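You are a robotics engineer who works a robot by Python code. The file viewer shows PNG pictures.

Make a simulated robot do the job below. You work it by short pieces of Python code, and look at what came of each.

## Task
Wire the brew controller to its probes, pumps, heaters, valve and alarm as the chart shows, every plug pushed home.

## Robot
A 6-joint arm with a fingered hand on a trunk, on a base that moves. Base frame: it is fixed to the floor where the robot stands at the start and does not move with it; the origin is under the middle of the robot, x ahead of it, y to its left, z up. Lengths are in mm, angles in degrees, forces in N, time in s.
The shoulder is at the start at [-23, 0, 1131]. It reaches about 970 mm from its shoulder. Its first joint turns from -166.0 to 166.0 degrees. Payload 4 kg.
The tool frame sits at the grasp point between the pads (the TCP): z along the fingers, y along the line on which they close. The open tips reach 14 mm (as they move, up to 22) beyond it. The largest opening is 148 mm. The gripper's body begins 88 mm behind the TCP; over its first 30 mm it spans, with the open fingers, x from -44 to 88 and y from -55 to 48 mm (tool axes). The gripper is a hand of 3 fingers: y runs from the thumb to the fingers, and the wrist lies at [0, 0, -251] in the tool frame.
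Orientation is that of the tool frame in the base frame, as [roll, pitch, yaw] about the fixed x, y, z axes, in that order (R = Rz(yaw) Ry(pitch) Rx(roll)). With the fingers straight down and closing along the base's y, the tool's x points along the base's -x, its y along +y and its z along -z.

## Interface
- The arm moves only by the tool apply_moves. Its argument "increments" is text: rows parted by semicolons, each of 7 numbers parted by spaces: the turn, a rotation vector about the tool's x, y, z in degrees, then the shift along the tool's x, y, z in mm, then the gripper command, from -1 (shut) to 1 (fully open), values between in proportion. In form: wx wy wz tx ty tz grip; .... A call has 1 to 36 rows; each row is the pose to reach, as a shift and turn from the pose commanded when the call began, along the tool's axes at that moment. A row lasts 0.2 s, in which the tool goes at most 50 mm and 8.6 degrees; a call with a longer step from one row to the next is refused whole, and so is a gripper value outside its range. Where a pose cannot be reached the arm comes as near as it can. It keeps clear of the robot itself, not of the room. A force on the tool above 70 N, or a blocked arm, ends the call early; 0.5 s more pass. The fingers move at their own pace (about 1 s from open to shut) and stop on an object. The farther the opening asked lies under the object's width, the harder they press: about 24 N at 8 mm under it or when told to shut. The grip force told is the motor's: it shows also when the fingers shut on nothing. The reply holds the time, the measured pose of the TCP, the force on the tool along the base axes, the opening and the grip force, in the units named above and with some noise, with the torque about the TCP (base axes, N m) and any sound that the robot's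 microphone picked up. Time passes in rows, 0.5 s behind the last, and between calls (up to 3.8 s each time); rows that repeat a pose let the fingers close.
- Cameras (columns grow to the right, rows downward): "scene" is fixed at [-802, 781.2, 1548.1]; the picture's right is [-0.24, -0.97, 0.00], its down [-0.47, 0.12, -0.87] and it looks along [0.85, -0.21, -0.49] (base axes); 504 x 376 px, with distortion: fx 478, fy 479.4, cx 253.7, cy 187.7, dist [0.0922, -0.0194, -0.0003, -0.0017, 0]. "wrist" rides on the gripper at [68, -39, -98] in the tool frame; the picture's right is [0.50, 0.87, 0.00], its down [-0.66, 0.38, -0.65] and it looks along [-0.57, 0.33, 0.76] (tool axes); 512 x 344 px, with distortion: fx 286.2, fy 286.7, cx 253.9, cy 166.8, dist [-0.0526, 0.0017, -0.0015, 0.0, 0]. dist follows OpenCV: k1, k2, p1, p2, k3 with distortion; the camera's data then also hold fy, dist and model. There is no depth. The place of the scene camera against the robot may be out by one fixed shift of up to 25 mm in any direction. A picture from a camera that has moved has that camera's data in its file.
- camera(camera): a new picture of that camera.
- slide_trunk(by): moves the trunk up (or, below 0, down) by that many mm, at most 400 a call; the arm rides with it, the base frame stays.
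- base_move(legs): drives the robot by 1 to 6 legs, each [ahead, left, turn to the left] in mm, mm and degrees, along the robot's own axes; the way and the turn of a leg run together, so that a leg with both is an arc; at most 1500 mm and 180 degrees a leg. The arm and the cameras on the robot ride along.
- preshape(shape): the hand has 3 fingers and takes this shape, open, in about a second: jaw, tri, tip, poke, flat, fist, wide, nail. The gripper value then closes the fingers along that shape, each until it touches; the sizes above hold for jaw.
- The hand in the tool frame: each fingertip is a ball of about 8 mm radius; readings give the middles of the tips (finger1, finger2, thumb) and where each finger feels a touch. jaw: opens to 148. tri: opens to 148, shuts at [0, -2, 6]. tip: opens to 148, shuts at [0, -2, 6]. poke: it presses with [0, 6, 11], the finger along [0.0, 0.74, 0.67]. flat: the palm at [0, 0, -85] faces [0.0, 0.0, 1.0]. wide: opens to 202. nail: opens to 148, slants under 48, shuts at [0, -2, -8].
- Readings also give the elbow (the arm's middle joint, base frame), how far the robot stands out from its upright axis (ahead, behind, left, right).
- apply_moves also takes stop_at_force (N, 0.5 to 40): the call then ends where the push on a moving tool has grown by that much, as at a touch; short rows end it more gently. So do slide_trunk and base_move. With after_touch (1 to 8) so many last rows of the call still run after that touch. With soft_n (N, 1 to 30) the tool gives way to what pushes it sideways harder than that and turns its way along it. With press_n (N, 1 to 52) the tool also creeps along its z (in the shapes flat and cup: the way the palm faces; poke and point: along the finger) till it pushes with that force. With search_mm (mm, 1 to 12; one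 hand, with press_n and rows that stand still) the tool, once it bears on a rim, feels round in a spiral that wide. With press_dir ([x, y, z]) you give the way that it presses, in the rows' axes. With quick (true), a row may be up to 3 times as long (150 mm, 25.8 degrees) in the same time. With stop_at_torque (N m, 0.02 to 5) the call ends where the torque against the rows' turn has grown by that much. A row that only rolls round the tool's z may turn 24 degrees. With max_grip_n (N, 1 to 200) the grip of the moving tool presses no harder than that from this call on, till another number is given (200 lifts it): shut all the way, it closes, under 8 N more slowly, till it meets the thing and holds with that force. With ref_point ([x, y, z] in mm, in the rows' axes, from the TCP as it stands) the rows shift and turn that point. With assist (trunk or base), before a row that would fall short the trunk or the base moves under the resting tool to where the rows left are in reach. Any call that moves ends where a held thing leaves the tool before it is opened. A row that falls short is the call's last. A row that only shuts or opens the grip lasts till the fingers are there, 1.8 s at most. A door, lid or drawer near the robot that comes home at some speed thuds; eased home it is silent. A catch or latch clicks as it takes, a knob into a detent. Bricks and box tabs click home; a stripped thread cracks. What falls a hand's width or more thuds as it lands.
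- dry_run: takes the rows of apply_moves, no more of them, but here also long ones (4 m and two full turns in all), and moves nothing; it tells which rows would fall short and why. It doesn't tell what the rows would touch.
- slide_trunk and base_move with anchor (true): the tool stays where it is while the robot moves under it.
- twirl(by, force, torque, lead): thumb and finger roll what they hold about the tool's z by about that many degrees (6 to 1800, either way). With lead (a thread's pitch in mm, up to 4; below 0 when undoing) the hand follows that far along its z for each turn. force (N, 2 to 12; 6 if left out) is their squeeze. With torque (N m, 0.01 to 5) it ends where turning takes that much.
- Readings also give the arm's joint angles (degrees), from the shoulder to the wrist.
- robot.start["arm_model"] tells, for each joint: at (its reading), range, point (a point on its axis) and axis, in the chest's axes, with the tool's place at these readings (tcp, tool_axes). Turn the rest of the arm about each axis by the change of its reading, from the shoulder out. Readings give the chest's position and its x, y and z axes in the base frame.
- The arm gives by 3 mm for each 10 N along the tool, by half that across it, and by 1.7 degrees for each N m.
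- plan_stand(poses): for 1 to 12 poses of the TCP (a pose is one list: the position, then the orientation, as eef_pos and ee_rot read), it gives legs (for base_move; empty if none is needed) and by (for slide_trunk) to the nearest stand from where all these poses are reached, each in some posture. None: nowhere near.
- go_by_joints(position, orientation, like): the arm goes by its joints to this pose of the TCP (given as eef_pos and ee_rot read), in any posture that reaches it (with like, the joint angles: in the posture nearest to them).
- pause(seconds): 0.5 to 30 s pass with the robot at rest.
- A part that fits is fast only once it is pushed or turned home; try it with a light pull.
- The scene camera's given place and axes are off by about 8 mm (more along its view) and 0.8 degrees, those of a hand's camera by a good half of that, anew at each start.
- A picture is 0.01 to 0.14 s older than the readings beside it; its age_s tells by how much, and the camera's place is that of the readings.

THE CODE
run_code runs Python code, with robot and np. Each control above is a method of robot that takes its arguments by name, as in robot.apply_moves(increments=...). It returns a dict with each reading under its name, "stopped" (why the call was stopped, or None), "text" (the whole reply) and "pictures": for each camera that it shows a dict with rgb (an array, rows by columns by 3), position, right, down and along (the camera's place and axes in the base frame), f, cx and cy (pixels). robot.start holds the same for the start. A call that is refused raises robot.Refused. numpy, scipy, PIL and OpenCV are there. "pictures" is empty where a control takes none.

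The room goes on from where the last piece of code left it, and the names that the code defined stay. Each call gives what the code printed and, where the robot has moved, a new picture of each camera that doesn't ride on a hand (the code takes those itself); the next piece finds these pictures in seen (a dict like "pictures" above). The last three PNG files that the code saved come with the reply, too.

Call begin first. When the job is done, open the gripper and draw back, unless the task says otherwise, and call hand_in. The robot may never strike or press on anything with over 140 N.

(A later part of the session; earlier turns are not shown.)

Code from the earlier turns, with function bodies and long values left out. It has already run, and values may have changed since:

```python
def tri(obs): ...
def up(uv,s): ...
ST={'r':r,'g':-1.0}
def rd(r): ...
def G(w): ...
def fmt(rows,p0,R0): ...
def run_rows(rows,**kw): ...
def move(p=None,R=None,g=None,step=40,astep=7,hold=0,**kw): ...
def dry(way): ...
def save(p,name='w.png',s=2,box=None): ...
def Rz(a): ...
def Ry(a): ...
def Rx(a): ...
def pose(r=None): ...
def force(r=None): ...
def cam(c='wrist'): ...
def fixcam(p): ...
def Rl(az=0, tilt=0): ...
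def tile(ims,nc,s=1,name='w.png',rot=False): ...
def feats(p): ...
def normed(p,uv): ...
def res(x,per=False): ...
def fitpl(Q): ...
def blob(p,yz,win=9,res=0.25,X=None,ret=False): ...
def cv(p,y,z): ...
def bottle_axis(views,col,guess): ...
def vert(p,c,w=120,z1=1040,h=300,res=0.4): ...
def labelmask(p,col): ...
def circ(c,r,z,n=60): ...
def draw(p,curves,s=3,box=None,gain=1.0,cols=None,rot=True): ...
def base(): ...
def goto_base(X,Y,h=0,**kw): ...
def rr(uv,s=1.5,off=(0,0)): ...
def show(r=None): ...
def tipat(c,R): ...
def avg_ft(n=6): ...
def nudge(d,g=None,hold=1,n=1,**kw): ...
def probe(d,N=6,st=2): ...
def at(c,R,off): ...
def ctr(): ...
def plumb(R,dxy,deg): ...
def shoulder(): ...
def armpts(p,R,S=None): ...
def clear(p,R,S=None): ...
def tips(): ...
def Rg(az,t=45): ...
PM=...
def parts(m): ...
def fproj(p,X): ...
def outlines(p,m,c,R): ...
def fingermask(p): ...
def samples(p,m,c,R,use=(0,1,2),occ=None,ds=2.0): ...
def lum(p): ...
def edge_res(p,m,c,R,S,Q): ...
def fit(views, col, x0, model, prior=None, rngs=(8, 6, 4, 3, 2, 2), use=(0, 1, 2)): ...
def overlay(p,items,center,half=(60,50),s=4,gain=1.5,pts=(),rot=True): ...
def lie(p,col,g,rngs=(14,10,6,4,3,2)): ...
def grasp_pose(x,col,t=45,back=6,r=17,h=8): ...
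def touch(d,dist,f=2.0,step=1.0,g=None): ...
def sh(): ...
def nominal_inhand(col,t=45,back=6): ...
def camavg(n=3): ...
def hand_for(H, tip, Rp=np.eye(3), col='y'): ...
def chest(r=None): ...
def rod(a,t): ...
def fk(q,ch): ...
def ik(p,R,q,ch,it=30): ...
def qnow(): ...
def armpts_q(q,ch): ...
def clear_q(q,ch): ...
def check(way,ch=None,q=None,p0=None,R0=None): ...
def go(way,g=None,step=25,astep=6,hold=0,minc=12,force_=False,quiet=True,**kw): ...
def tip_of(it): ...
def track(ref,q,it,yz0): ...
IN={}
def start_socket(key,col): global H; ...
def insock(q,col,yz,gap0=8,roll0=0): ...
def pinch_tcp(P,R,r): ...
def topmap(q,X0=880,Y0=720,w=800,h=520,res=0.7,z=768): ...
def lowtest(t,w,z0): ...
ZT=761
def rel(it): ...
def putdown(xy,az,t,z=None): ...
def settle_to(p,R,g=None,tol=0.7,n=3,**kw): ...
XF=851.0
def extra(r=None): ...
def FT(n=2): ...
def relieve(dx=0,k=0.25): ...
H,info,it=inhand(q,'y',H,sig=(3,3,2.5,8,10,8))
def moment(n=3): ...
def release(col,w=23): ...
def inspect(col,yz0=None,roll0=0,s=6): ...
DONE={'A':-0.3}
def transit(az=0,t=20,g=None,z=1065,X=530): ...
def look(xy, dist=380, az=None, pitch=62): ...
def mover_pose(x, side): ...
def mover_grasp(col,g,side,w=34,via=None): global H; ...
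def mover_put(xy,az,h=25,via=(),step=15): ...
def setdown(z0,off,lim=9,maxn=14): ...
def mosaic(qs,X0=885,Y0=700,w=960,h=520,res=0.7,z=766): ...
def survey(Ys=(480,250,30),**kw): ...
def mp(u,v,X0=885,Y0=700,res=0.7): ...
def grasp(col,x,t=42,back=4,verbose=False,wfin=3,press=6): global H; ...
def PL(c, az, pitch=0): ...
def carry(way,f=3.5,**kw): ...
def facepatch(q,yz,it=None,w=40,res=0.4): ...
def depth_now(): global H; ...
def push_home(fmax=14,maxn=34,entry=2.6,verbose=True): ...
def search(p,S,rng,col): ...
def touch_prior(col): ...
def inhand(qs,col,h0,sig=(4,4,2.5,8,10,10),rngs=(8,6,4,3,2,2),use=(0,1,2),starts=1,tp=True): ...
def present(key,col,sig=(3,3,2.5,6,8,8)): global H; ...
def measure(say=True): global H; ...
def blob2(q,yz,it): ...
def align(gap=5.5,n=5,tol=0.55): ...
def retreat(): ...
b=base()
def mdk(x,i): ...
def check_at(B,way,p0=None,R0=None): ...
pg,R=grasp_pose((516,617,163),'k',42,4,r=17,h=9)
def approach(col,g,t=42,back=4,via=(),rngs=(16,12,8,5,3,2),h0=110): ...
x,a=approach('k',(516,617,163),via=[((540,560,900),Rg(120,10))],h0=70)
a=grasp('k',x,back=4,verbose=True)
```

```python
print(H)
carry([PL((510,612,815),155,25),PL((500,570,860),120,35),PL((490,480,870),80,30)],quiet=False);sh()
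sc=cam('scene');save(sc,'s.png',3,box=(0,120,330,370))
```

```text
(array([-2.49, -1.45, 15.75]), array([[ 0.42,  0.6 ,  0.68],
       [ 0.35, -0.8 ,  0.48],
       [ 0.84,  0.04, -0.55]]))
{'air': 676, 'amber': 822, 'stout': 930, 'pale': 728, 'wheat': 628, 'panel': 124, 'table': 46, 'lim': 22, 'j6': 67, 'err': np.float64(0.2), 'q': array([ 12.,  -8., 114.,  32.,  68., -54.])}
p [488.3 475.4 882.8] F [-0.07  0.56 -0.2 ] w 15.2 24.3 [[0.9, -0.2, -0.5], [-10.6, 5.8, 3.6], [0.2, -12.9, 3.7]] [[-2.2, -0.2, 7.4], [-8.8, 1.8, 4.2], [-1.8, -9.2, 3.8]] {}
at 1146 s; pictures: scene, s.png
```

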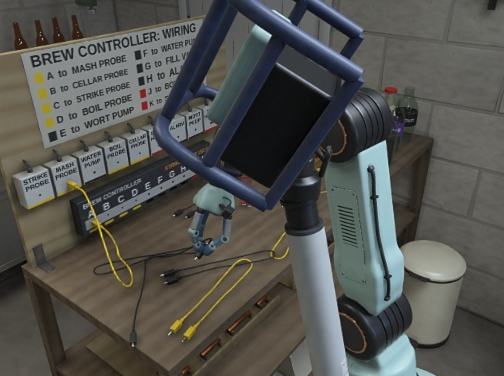

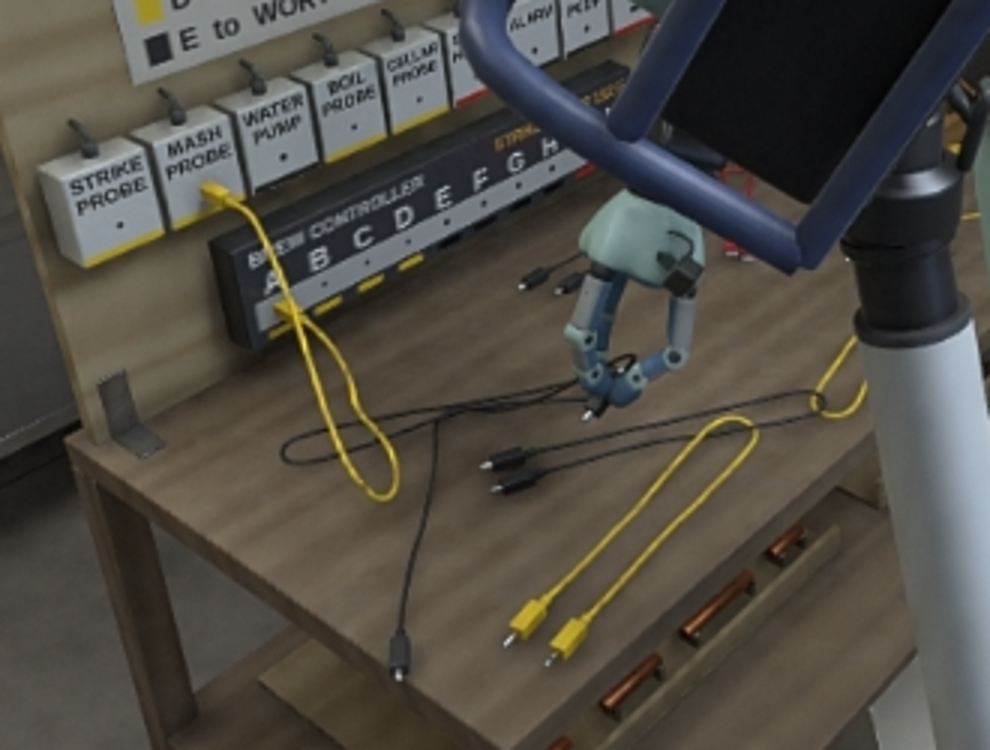

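```python
def scz(box,s=4,n=3,gain=1.5,name='s.png'):
    a=np.mean([cam('scene')['rgb'].astype(float) for i in range(n)],0)
    save(np.clip(a*gain,0,255).astype(np.uint8),name,s,box=box)
scz((80,200,250,360),6)
q=cam();save(np.ascontiguousarray(np.clip(q['rgb'][::-1,::-1]*1.5,0,255).astype(np.uint8)),'w.png',2)
```

```text
at 1146 s; pictures: s.png, w.png
```

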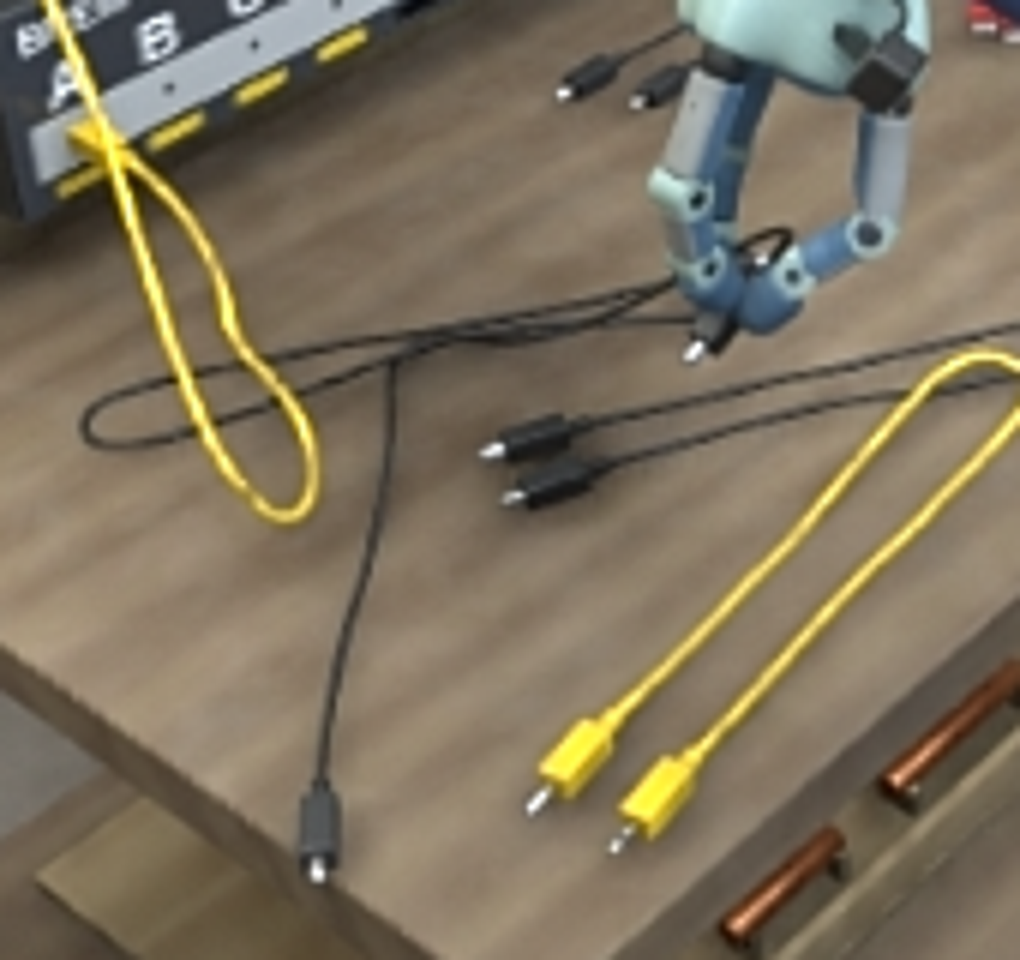

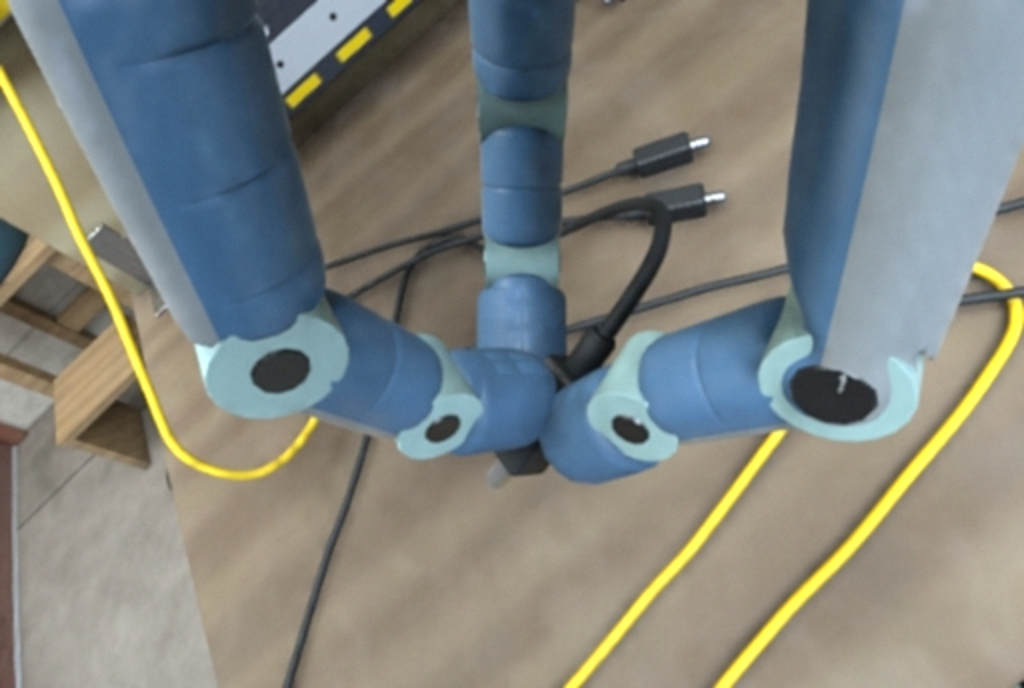

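```python
carry([PL((450,420,880),70,30)],quiet=False);sh()
goto_base(60,380,stop_at_force=4);sh()
scz((80,200,280,360),5)
q=cam();save(np.ascontiguousarray(np.clip(q['rgb'][::-1,::-1]*1.5,0,255).astype(np.uint8)),'w.png',2)
```

```text
{'air': 622, 'amber': 771, 'stout': 877, 'pale': 684, 'wheat': 586, 'panel': 326, 'table': 126, 'lim': 26, 'j6': 68, 'err': np.float64(0.0), 'q': array([ 26., -14., 120.,  35.,  71., -57.])}
p [449.47 416.19 895.8 ] F [1.01 0.49 0.2 ] w 15.2 24.0 [[0.9, -0.2, -0.5], [-10.6, 5.8, 3.6], [0.2, -12.9, 3.7]] [[-2.4, -1.1, 7.4], [-7.6, 2.1, 3.6], [-1.6, -8.2, 3.8]] {}
base [ 60.04 387.23  -0.05]
p [400.35 365.91 896.7 ] F [1.24 0.31 0.  ] w 15.6 24.1 [[0.9, -0.2, -0.5], [-10.6, 5.8, 3.6], [0.2, -12.9, 3.7]] [[-1.7, -0.4, 6.9], [-7.6, 2.5, 4.4], [-2.0, -8.2, 3.6]] {}
at 1152 s; pictures: scene, s.png, w.png
```

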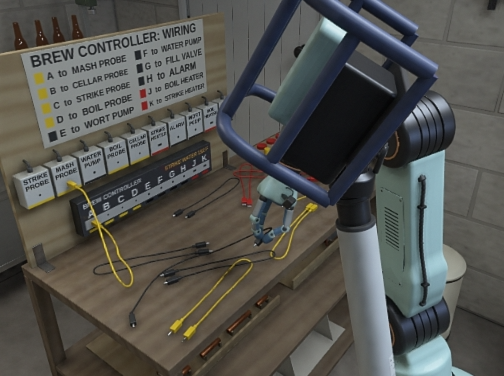

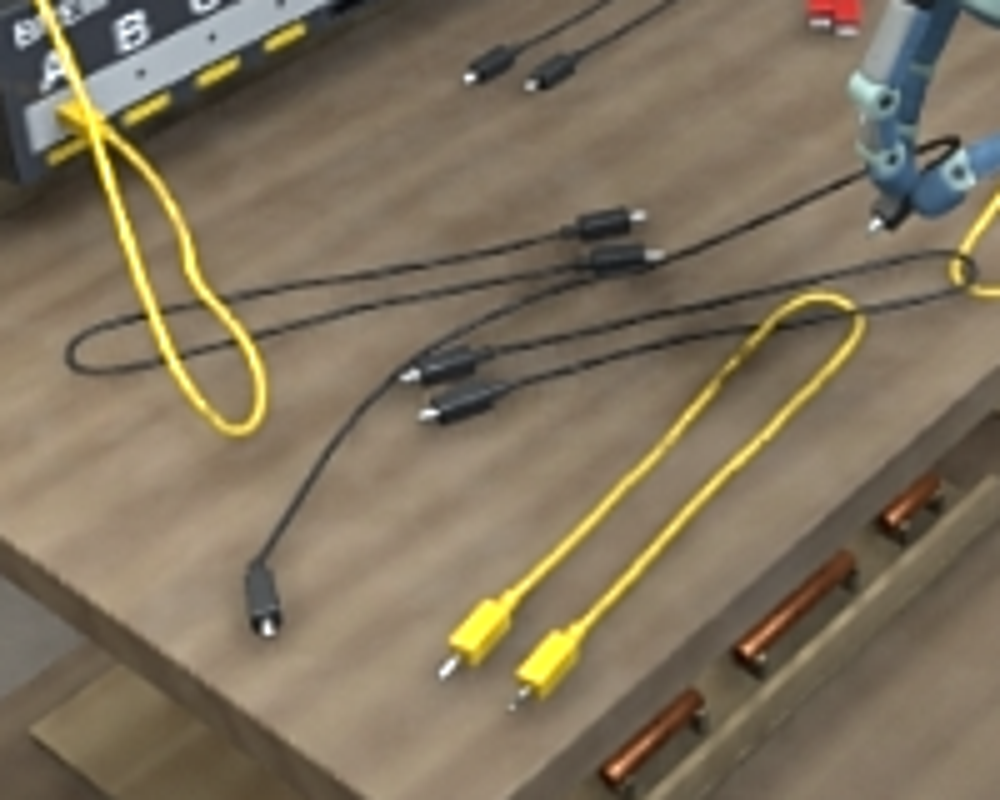

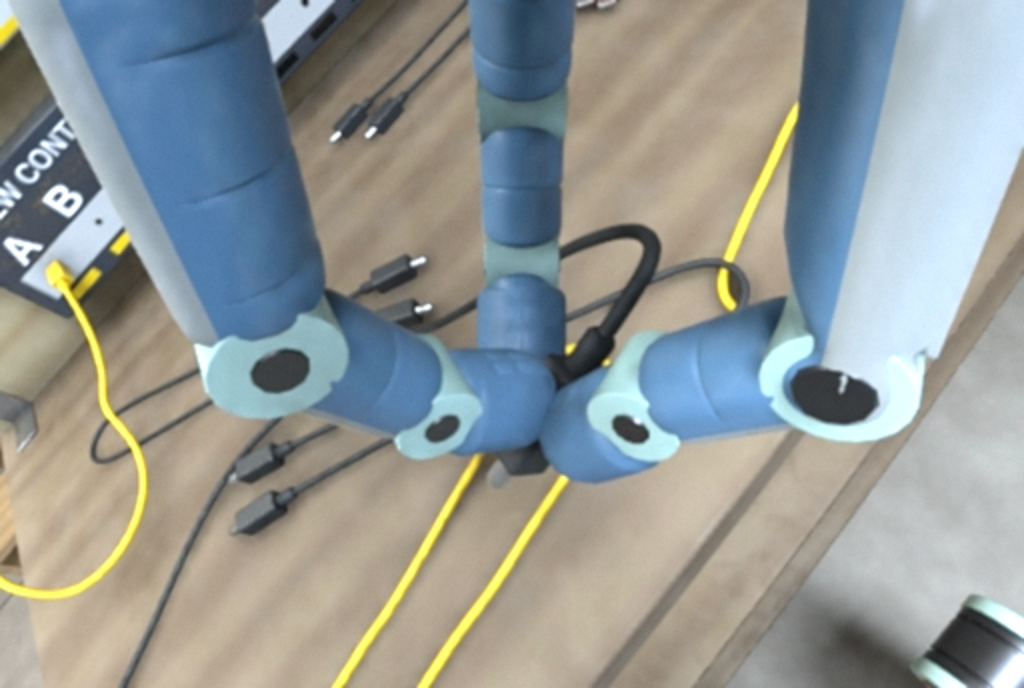

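```python
carry([PL((480,380,950),50,25),PL((560,400,960),10,10)],quiet=False);sh()
goto_base(45,250,anchor=True);sh()
carry([PL((640,330,900),0,0)],quiet=False);sh()
scz((80,170,280,360),5)
```

```text
{'air': 580, 'amber': 732, 'stout': 835, 'pale': 651, 'wheat': 555, 'panel': 291, 'table': 149, 'lim': 26, 'j6': 24, 'err': np.float64(0.1), 'q': array([  5., -20., 120.,  36.,  24.,  10.])}
p [549.83 398.58 971.6 ] F [-0.01 -0.5   0.  ] w 15.8 23.8 [[0.8, 0.9, -1.7], [-10.6, 5.8, 3.6], [0.2, -12.9, 3.7]] [[-3.3, 0.3, 6.6], [-8.4, 2.0, 4.3], [-1.7, -9.5, 3.4]] {}
base [ 45.84 247.17  -0.15]
p [550.13 398.48 971.8 ] F [-0.12  0.34 -0.6 ] w 15.1 23.9 [[0.6, -0.8, -0.3], [-10.6, 5.8, 3.6], [0.2, -12.9, 3.7]] [[-3.2, 0.8, 6.5], [-8.0, 2.8, 4.0], [-2.5, -9.7, 4.4]] {}
{'air': 626, 'amber': 772, 'stout': 874, 'pale': 683, 'wheat': 583, 'panel': 220, 'table': 133, 'lim': -7, 'j6': 9, 'err': np.float64(0.2), 'q': array([ -13.,   -3.,  119., -122.,   12.,  180.])}
Traceback (most recent call last):
  File "code133", line 3, in <module>
    carry([PL((640,330,900),0,0)],quiet=False);sh()
    ~~~~~^^^^^^^^^^^^^^^^^^^^^^^^^^^^^^^^^^^^^
  File "code108", line 7, in carry
    r=go(way,step=12,astep=4,stop_at_force=f,**kw)
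  File "code66", line 31, in go
    if (bad or not t.startswith('every row')) and not force_: raise RuntimeError(str((w,t)))
                                                              ^^^^^^^^^^^^^^^^^^^^^^^^^^^^^^
RuntimeError: ({'air': 626, 'amber': 772, 'stout': 874, 'pale': 683, 'wheat': 583, 'panel': 220, 'table': 133, 'lim': -7, 'j6': 9, 'err': np.float64(0.2), 'q': array([ -13.,   -3.,  119., -122.,   12.,  180.])}, 'every row is in reach')
at 1163 s; pictures: scene
```

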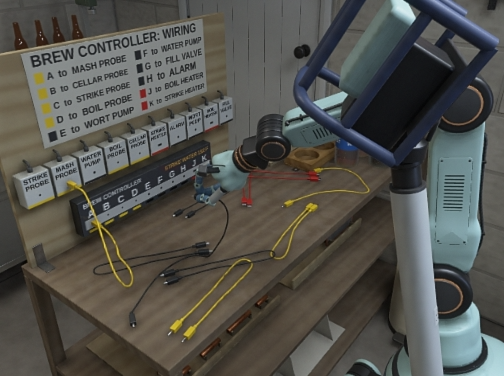

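```python
goto_base(30,90,anchor=True);sh();print(qnow())
for tgt in ([PL((700,320,900),0,5),PL((770,272,840),0,0)],[PL((700,320,920),0,10),PL((780,272,850),0,0)]):
    print(check(tgt))
```

```text
base [28.32 88.85 -0.25]
p [551.27 400.62 972.5 ] F [-0.47 -0.77 -0.2 ] w 15.4 24.1 [[0.6, -0.8, -0.3], [-10.6, 5.8, 3.6], [0.2, -12.9, 3.7]] [[-2.8, 0.9, 7.4], [-8.2, 1.8, 4.2], [-2.2, -9.0, 4.3]] {}
[-43.5   1.2  99.5 -53.3  35.8 116.8]
{'air': 493, 'amber': 645, 'stout': 733, 'pale': 585, 'wheat': 494, 'panel': 90, 'table': 73, 'lim': 17, 'j6': 16, 'err': np.float64(0.0), 'q': array([-19.,  24.,  88., -95.,  16., 155.])}
{'air': 492, 'amber': 644, 'stout': 732, 'pale': 583, 'wheat': 494, 'panel': 80, 'table': 83, 'lim': 25, 'j6': 15, 'err': np.float64(0.1), 'q': array([-19.,  24.,  85., -87.,  16., 146.])}
at 1168 s; pictures: scene
```

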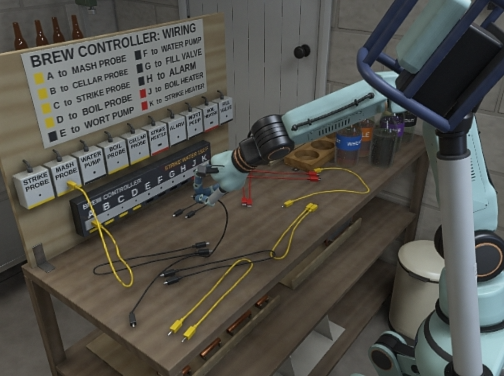

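```python
carry([PL((700,320,910),0,8),PL((775,272,845),0,0)]);sh()
a=present('F','k');save(a,s=1.2)
```

```text
p [762.68 272.17 855.3 ] F [-0.55  0.43  0.2 ] w 15.4 24.0 [[0.6, -0.8, -0.3], [-10.3, 7.0, 4.3], [0.2, -12.9, 3.7]] [[-3.2, 0.2, 5.9], [-8.0, 1.4, 4.5], [-2.1, -9.3, 4.9]] {}
first [-2.17  0.83 -0.43 -2.97 -1.51  5.8 ] 0.94
hole [272.65 828.51] map [272.49 827.11] multi [-2.66 -0.98  0.79 -3.26 -2.7   1.59] 0.62 0.48 sd [0.43 0.38 0.57 2.24 1.28 0.83]
  tips [array([-7. , -0.3, 12.4]), array([ -6.3, -11.2,   3.9]), array([-6.6, 11.3,  4.2])] touch [array([-3.4, -3.2,  5.4]), array([-7.3, -5.6,  4. ]), array([-6.2,  7.1,  3.7])] F [ 0.07  0.2  -0.15] w 15.5 23.6
at 1185 s; pictures: scene, w.png
```

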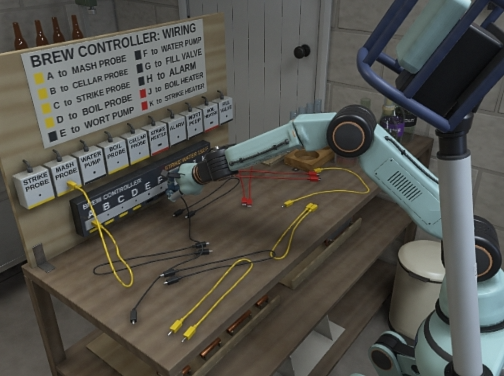

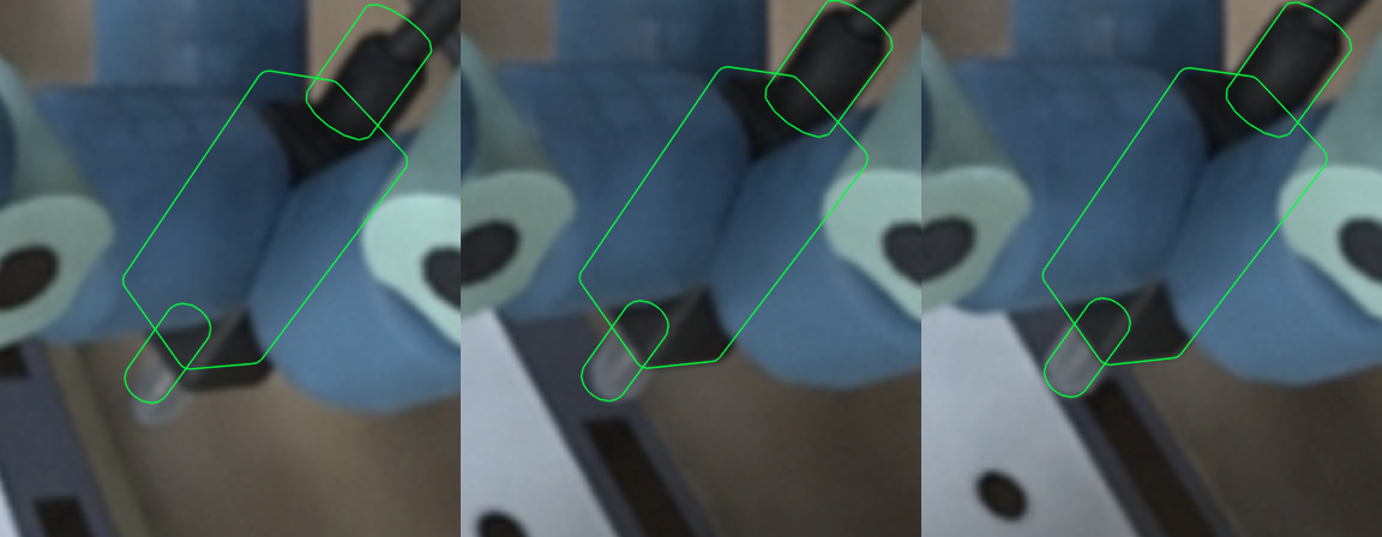

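```python
sh()
q=camavg(3);H,info,it=inhand(q,'k',H,sig=(1.5,1.5,1.5,3,3,3),rngs=(4,3,2,2),starts=3);print(info);IN['Href']=H;rel(it)
a0=overlay(q,[it],tip_of(it),(45,45),5)
a=align();sh();save(np.hstack([a0,a]),s=1.4)
```

```text
p [802.2  271.56 841.3 ] F [ 0.07  0.2  -0.15] w 15.5 23.6 [[0.4, 0.3, -1.5], [-10.3, 7.0, 4.3], [0.2, -12.9, 3.7]] [[-4.0, 1.2, 5.6], [-8.2, 1.8, 3.4], [-1.9, -9.3, 4.3]] {}
{'n': 35, 'inl': 0.89, 'mad': 0.1, 'sd': array([0.6 , 0.42, 0.7 , 2.23, 1.66, 1.05]), 'x': array([-0.66,  0.16,  0.85, -0.91, -1.85,  1.32])}
  tips [array([-5.9, -0.5, 11.8]), array([ -5.8, -11.3,   3. ]), array([-5.5, 11.2,  3.8])] touch [array([-2.7, -3.3,  4.5]), array([-6.7, -5.7,  3.2]), array([-5.3,  7.1,  3.2])] F [ 0.07  0.2  -0.15] w 15.5 23.6
hole [272.24 828.42] blob tip->hole [ 7.56 -0.48  1.43] ypr [ 0.56  0.74 -4.05] inl 0.74 dx [ 0.3  0.7 -0.4]
hole [273.37 827.79] blob tip->hole [ 5.92 -0.27 -0.15] ypr [ 0.54 -0.13 -4.08] inl 0.74 dx [ 0.2  1.5 -0.7]
p [816.69 272.03 838.5 ] F [ 0.15  0.18 -0.32] w 15.6 23.8 [[1.2, 0.4, -0.2], [-10.3, 7.0, 4.3], [0.2, -12.9, 3.7]] [[-3.3, 0.3, 5.1], [-7.3, 2.0, 4.1], [-2.3, -8.9, 3.9]] {}
at 1188 s; pictures: scene, w.png
```

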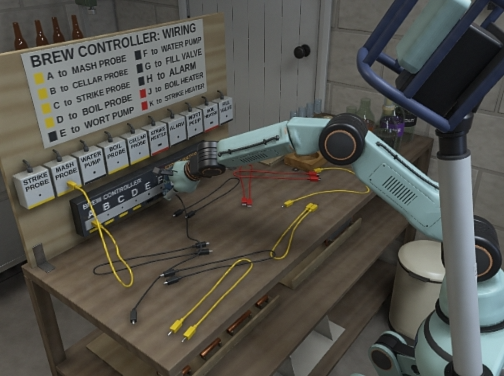

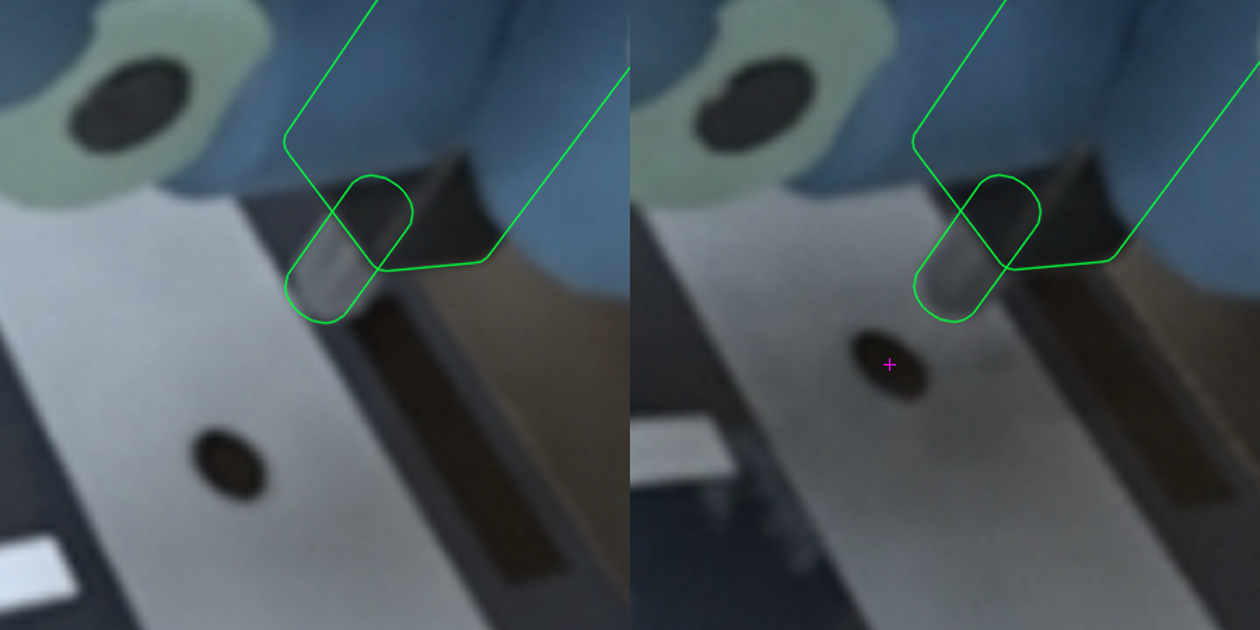

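```python
PM['k'].update(pw=5.5,ph=5.5)
a=measure()
d=IN['d3']-[5.5,0,0]
if np.linalg.norm(d[1:])>0.55: nudge(d*np.array([1,.85,.85]),hold=2);a=measure()
g=push_home();print(g);sh()
q=camavg(2);gap,inl=depth_now();save(np.hstack([a,overlay(IN['q2'],[IN['it2']],tip_of(IN['it2'])-[10,0,0],(45,45),5)]),s=1.4)
```

```text
hole [273.38 827.79] blob tip->hole [ 5.96 -0.35  0.27] ypr [ 0.63  0.49 -4.23] inl 0.76 dx [ 0.2  1.5 -0.8]
-5.6 F[ 0.2  0.2 -0.1] M[-5. -9.] 
-3.4 F[-0.2  0.2 -0.2] M[ -6. -19.] 
-3.4 F[-0.   0.1 -0.3] M[-24. -15.] 
-2.8 F[-2.5  0.7  0.5] M[ 5. -1.] 
-1.0 F[-4.3  0.4  0.8] M[41. 12.] 
met the face at depth -1.0 [-4.25  0.36  0.76]
face
p [821.61 272.03 839.6 ] F [-4.25  0.36  0.76] w 15.4 23.9 [[1.2, -0.3, 0.3], [-10.3, 7.0, 4.3], [0.2, -12.9, 3.7]] [[-2.5, 1.0, 5.4], [-8.2, 2.4, 3.7], [-2.9, -9.3, 3.9]] {}
at 1196 s; pictures: scene, w.png
```

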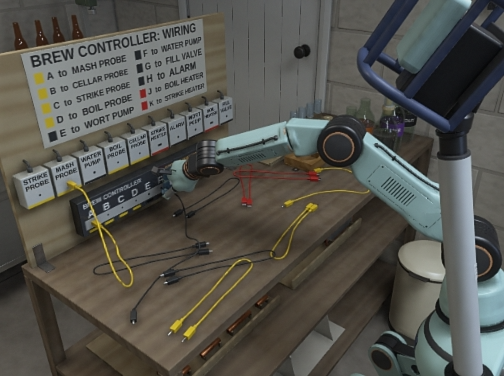

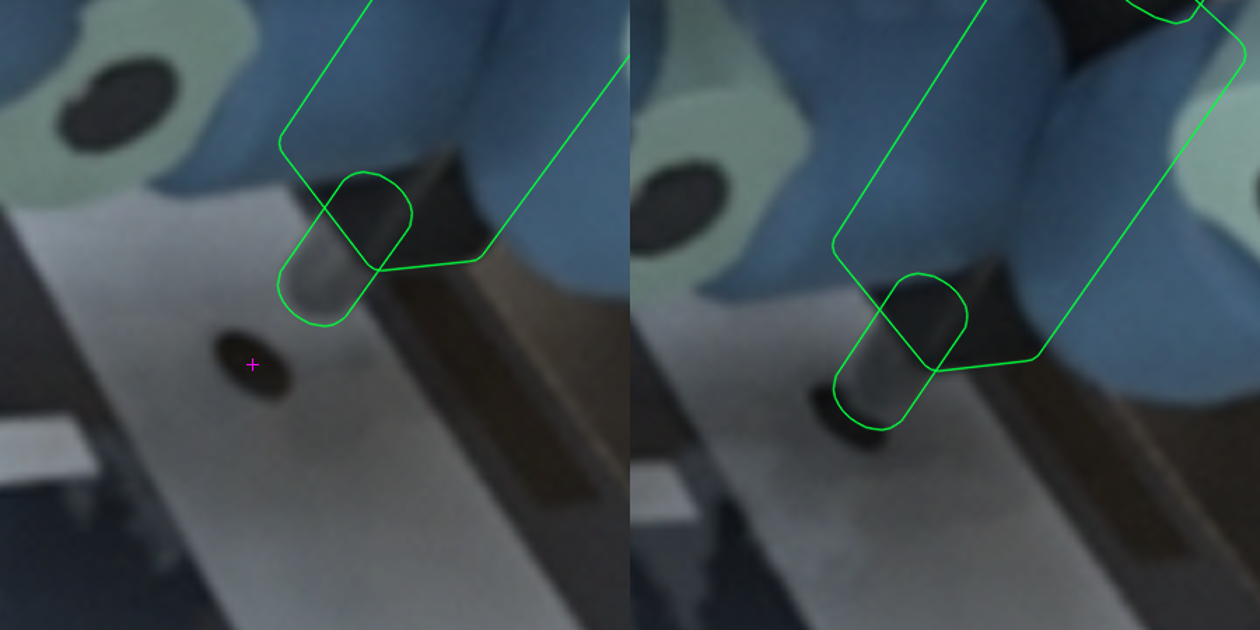

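```python
def reaim(say=True):
    # pin rests on the face: slide the model along the sight line until its tip lies in the face plane
    global H
    col=IN['col'];q=camavg(3);q['pinpol']=1
    H2,info,it=inhand(q,col,H,sig=(1.5,1.5,1.5,2,2,2),rngs=(4,3,2,2),tp=False)
    t=tip_of(it);o=q['position'];t2=o+(t-o)*(XF-o[0])/(t[0]-o[0])
    yz,e=track(IN['ref'],q,it,IN['hole'])
    if say: print('tip',t,'->',t2,'hole',IN['hole'],'tracked',yz,e,info['inl'])
    return t,t2,yz,H2,q
t,t2,yz,H2,q=reaim()
```

```text
tip [850.91 273.8  827.34] -> [851.   273.72 827.22] hole [273.38 827.79] tracked [274.29 829.36] 9.1 0.62
at 1196 s; pictures: none, as the robot has not moved
```

```python
nudge([-3.5,0,0],n=2,hold=1);nudge([0,1.1,1.1],hold=2)
a=measure()
for i in range(5):
    nudge([1.2,0,0],hold=1);F_,T_=avg_ft(2);print(pose()[0],F_)
    if F_[0]<-3.5: break
gap,inl=depth_now();print(gap,inl);save(np.hstack([a,overlay(IN['q2'],[IN['it2']],tip_of(IN['it2'])-[10,0,0],(45,45),5)]),s=1.4)
```

```text
hole [273.57 829.73] 7.5 tip->hole [ 2.49  1.43 -2.41] ypr [ 0.36  0.04 -4.08] inl 0.0 dx [-0.  0. -0.]
[821.22 272.83 840.9 ] [-0.05  0.2  -0.59]
[822.13 272.38 840.5 ] [-0.24  0.06 -0.2 ]
[821.61 273.67 841.6 ] [-1.1   0.63  1.5 ]
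[822.26 273.04 842.6 ] [-3.35  0.56  0.94]
[824.15 272.22 841.7 ] [-4.93  0.76  1.22]
6.70751372825589 1.0
at 1208 s; pictures: scene, w.png
```

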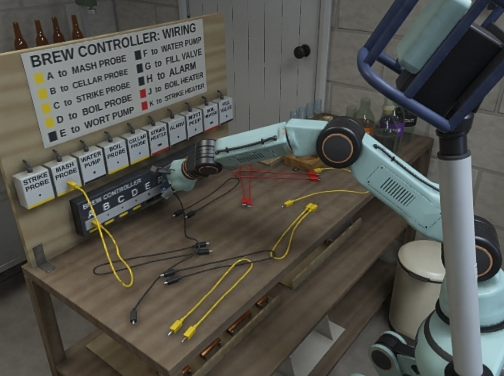

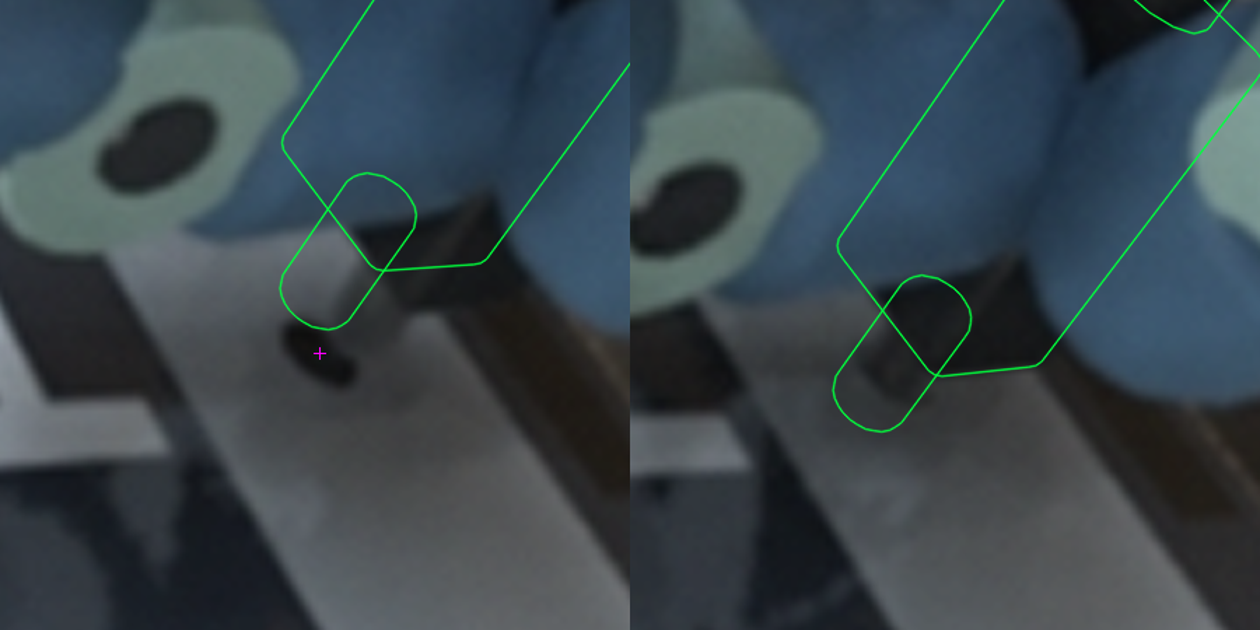

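```python
def push_home(fmax=14,maxn=34,entry=2.6,verbose=True,cont=None):
    col=IN['col'];m=PM[col];MO=np.r_[XF+(4 if col=='y' else 3),IN['hole']-[0.4,0.8]]
    if cont is None: F0,T0=avg_ft(3);gap0=IN['d3'][0];IN['T0']=T0
    else: F0=force();T0=IN.get('T0',np.zeros(3));gap0=-cont
    p0_=pose()[0];log=[];hard=0;gap=None;zs=0
    def mom(n=2):
        F_,T_=avg_ft(n);T_=T_-T0*0.5;return F_,T_-np.cross((MO-pose()[0])/1000,F_)
    F_=F0;M_=np.zeros(3)
    for i in range(maxn):
        d=(pose()[0]-p0_)[0]-gap0
        if cont is None and d<2.2 and F_[0]<-entry:
            print('\n'.join(log));print('met the face at depth %.1f'%d,F_);return 'face'
        if F_[0]<-fmax+2.5:
            gap,inl=depth_now();log[-1:]=[(log[-1] if log else '')+' gap %.1f (%.2f)'%(gap,inl)]
            if gap<1.3: hard+=1
            if hard>=2 and F_[0]<-fmax+1: break
            if hard>=4: break
        dz=np.clip(M_[1]*14,-1,1);dy=-np.clip(M_[2]*14,-1,1)
        if F_[2]>3.5: dz=max(dz,0)
        if F_[2]<-3.5: dz=min(dz,0)
        if F_[1]>3.5: dy=max(dy,0)
        if F_[1]<-3.5: dy=min(dy,0)
        if d<3: dz=np.clip(F_[2]*0.3,-.5,.5)*(abs(F_[2])>0.6);dy=np.clip(F_[1]*0.3,-.5,.5)*(abs(F_[1])>0.6)
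        dx=1.3 if F_[0]>-fmax+2.5 else (0.6 if F_[0]>-fmax else 0)
        if dx<1 and gap is not None and gap>=1.3:
            w=[(0.6,0),(0,0.6),(-0.6,0),(0,-0.6)][i%4];dy+=w[0];dz+=w[1]
        nudge([dx,dy,dz],hold=1);F_,M_=mom(1 if d<1 else 2)
        log.append('%4.1f F%s M%s %s'%((pose()[0]-p0_)[0]-gap0,F_.round(1),(M_[1:]*1000).round(),extra() or ''))
        if ST['r']['grip_force']<2 and ST['r'].get('touch') is None: log.append('grip lost');break
    if verbose: print('\n'.join(log))
    return gap
IN['hole']=np.array([273.0,828.3])
g=push_home(cont=3.2,maxn=18);print(g);sh()
gap,inl=depth_now();print(gap,inl);save(overlay(IN['q2'],[IN['it2']],tip_of(IN['it2'])-[10,0,0],(60,50),5),s=1.4)
```

```text
3.7 F[-5.8  0.8  1.4] M[-27. -20.] 
 3.6 F[-6.6  0.5  1.6] M[ -1. -21.] 
 5.6 F[-7.9 -0.6  1.9] M[-27.  34.] 
 5.5 F[-10.7  -0.3   3. ] M[24. 14.] 
 7.6 F[-7.9  0.2  2.4] M[-9. -7.] 
 8.7 F[-8.2  0.3  2.1] M[-26.   7.] 
 8.5 F[-11.4  -0.5   2.3] M[-60.  17.] 
 8.9 F[-15.4  -0.5   2.7] M[-80.  52.]  gap 1.7 (0.96)
 9.5 F[-12.7  -0.5   3.1] M[-31.  36.]  gap 1.7 (1.00)
 9.8 F[-15.7  -0.5   3.3] M[-51.  57.]  gap 1.7 (1.00)
11.6 F[-13.9   1.5   3.5] M[-69.  33.]  gap 1.4 (0.95)
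11.6 F[-14.9   2.6   4.9] M[-20.  16.]  gap 1.3 (0.83)
11.7 F[-14.9   2.2   4.9] M[-8. 18.]  gap 1.5 (0.95)
11.8 F[-15.4   2.6   3. ] M[-61.  -5.]  gap 1.1 (0.85)
1.0762469036972107
p [832.72 271.55 840.6 ] F [-15.37   2.72   3.  ] w 16.3 24.1 [[1.4, -0.3, -1.0], [-10.2, 6.0, 4.0], [0.2, -12.9, 3.7]] [[-3.5, -1.1, 6.6], [-8.1, 1.6, 4.0], [-1.7, -9.1, 3.9]] {}
1.1071865564125574 0.92
at 1235 s; pictures: scene, w.png
```

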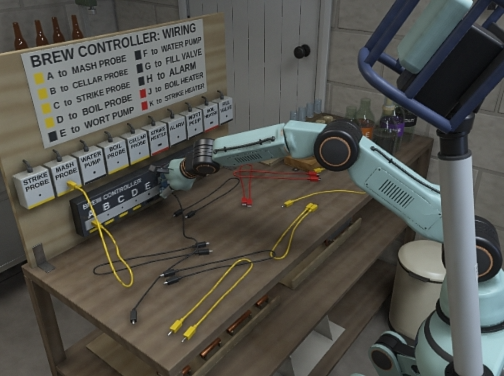

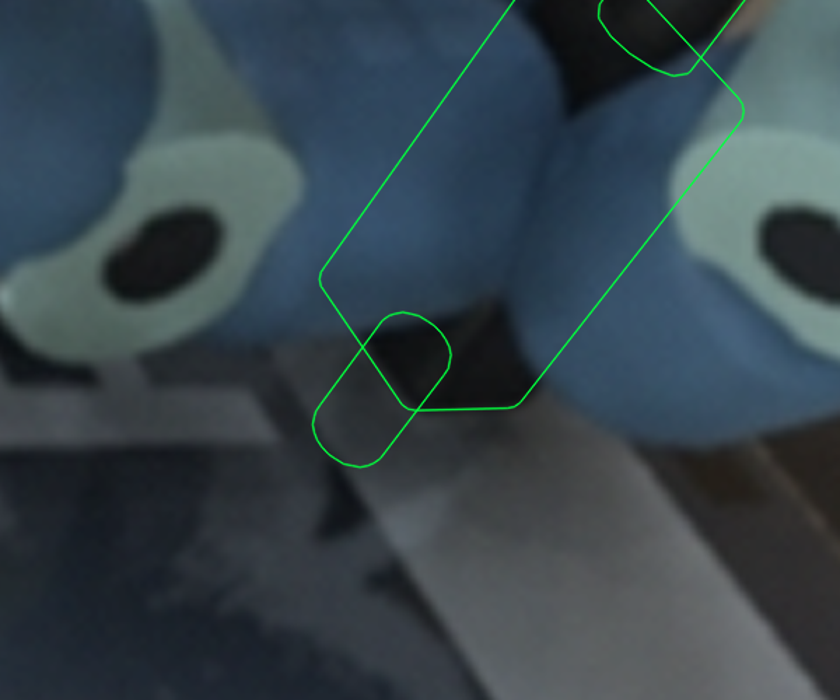

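```python
release('k');sh()
a=inspect('k');save(a,s=1.3)
```

```text
opened [0.22 0.9  0.67] [None, None, [-3.3, -10.7, 4.8]]
p [807.6  270.05 857.4 ] F [-0.33 -0.01  0.09] w 56.4 0.0 [[30.3, 17.7, 5.8], [-31.2, 16.1, 6.0], [-0.1, -35.7, 6.5]] None {}
gap 0.9 [271.55 828.08   1.85  -0.87  -3.87] hole [271.33 827.54] 11.0 0.95 0.08 0.51
at 1242 s; pictures: scene, w.png
```

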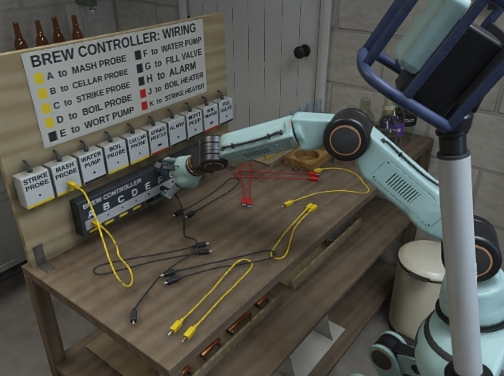

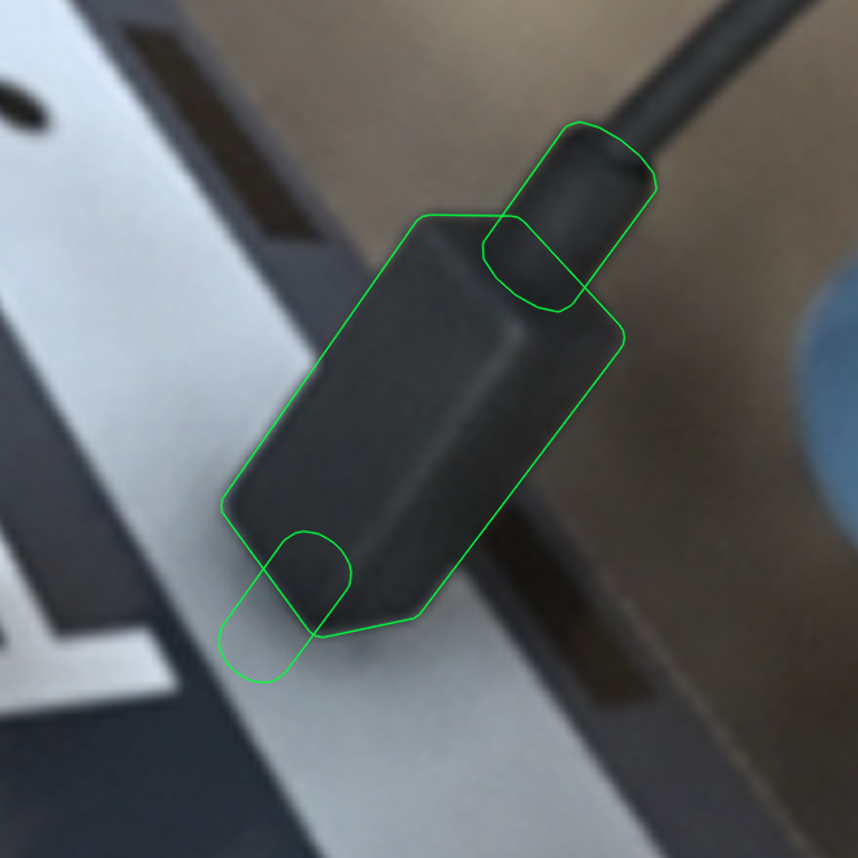

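```python
DONE['F']=IN['sock'];retreat()
goto_base(40,250);QS=survey()
```

```text
base [ 42.73 249.69  -0.05]
at 1257 s; pictures: scene, o.png
```

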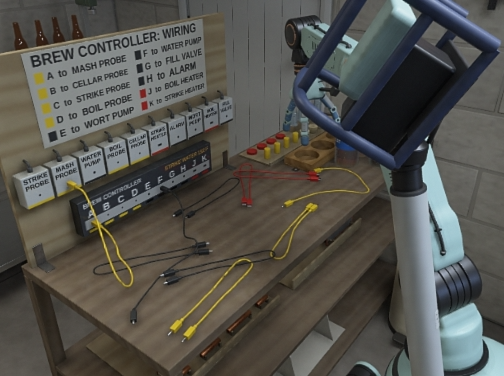

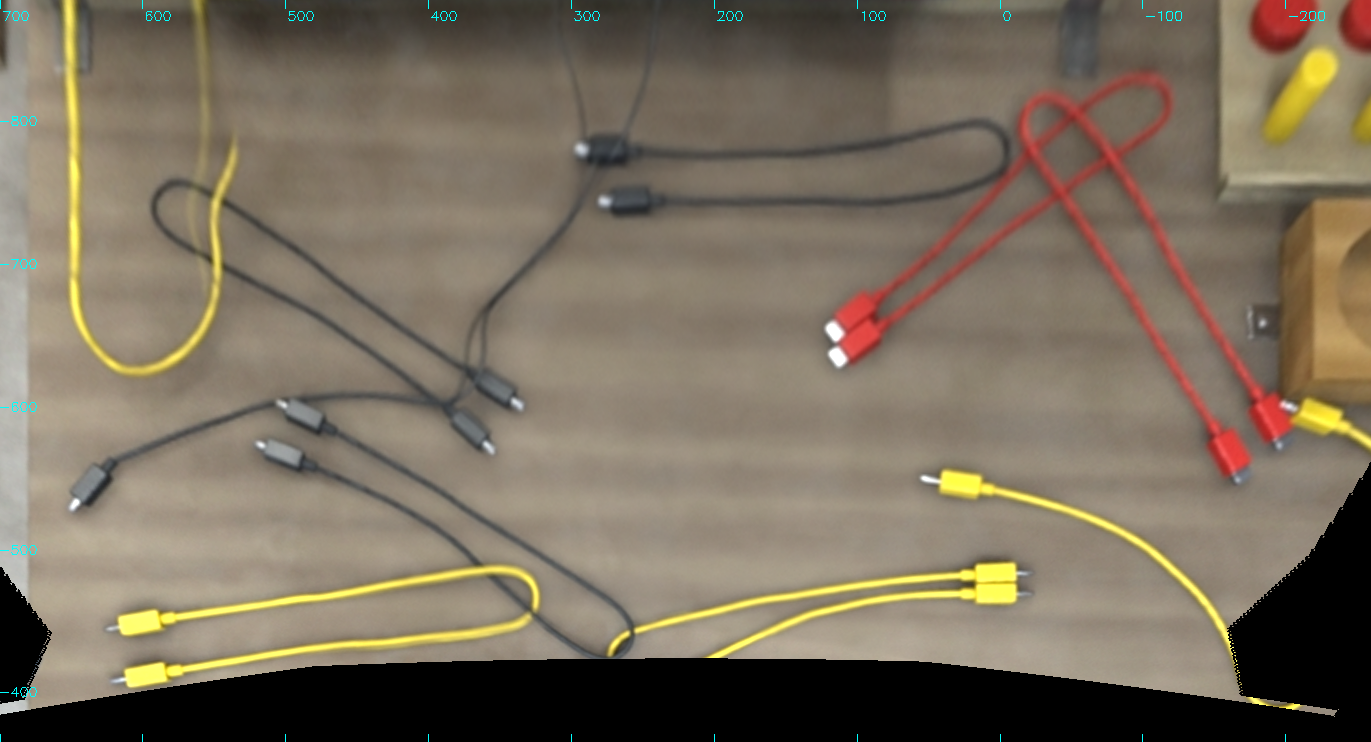

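```python
def peek(xy,az=None,pitch=52,dist=240,half=(120,90),s=3,gain=1.8,n=2):
    p_,R_=look(xy,dist,az,pitch);p,R=pose()
    way=[(p_,R_)]
    go(way,g=1,step=35,astep=8,hold=3,stop_at_force=5);q=camavg(n)
    return q,overlay(q,[],np.r_[xy,ZT],half,s,gain=gain)
goto_base(70,200)
q1,a1=peek((620,370),az=30,dist=250)
q2,a2=peek((750,270),az=0,dist=260,pitch=45)
tile([a1,a2],2)
```

```text
base [ 67.83 204.41  -0.15]
at 1280 s; pictures: scene, w.png
```

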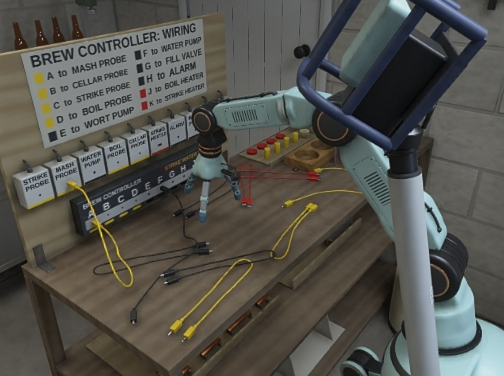

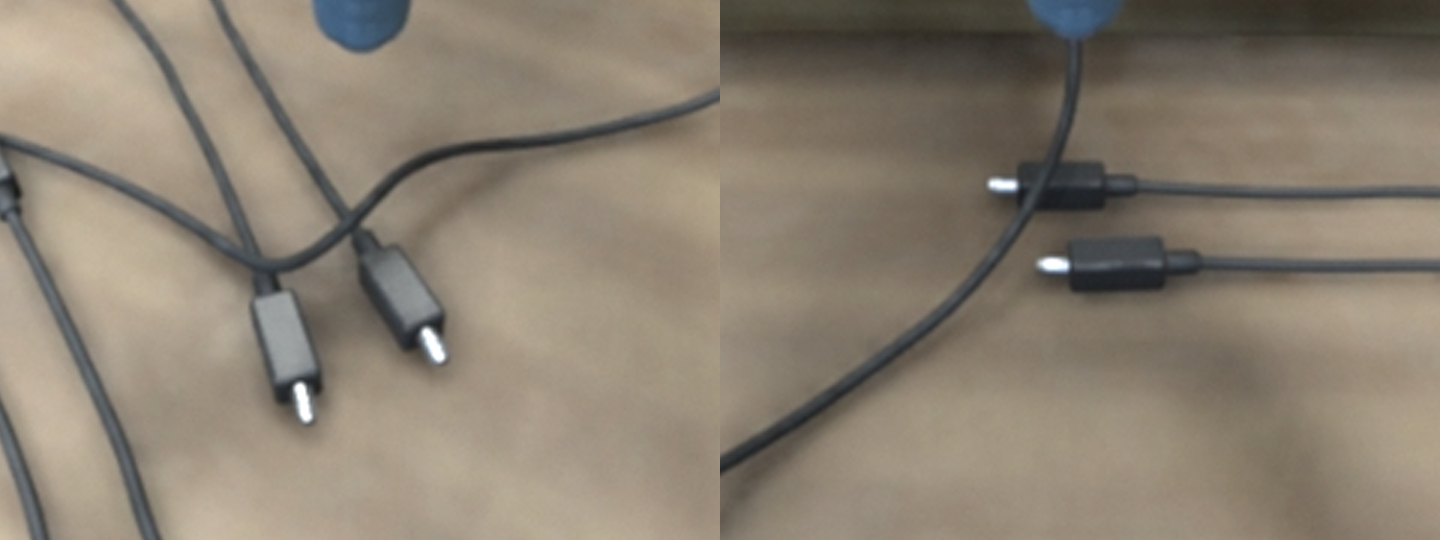

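```python
p,R=pose();go([((600,b[1]*0+200,1000),Rg(0,20))],step=35)
goto_base(70,-20)
q1,a1=peek((660,100),az=20,dist=230,half=(90,70),s=3)
q2,a2=peek((780,-50),az=0,dist=260,pitch=45,half=(90,70),s=3)
go([((640,-80,930),Rl(0,0))],step=35)
q3,a3=peek((590,-180),az=-10,dist=260,pitch=55,half=(90,70),s=3)
tile([a1,a2,a3],3,s=0.9)
```

```text
base [ 70.69 -23.06  -0.05]
at 1311 s; pictures: scene, w.png
```

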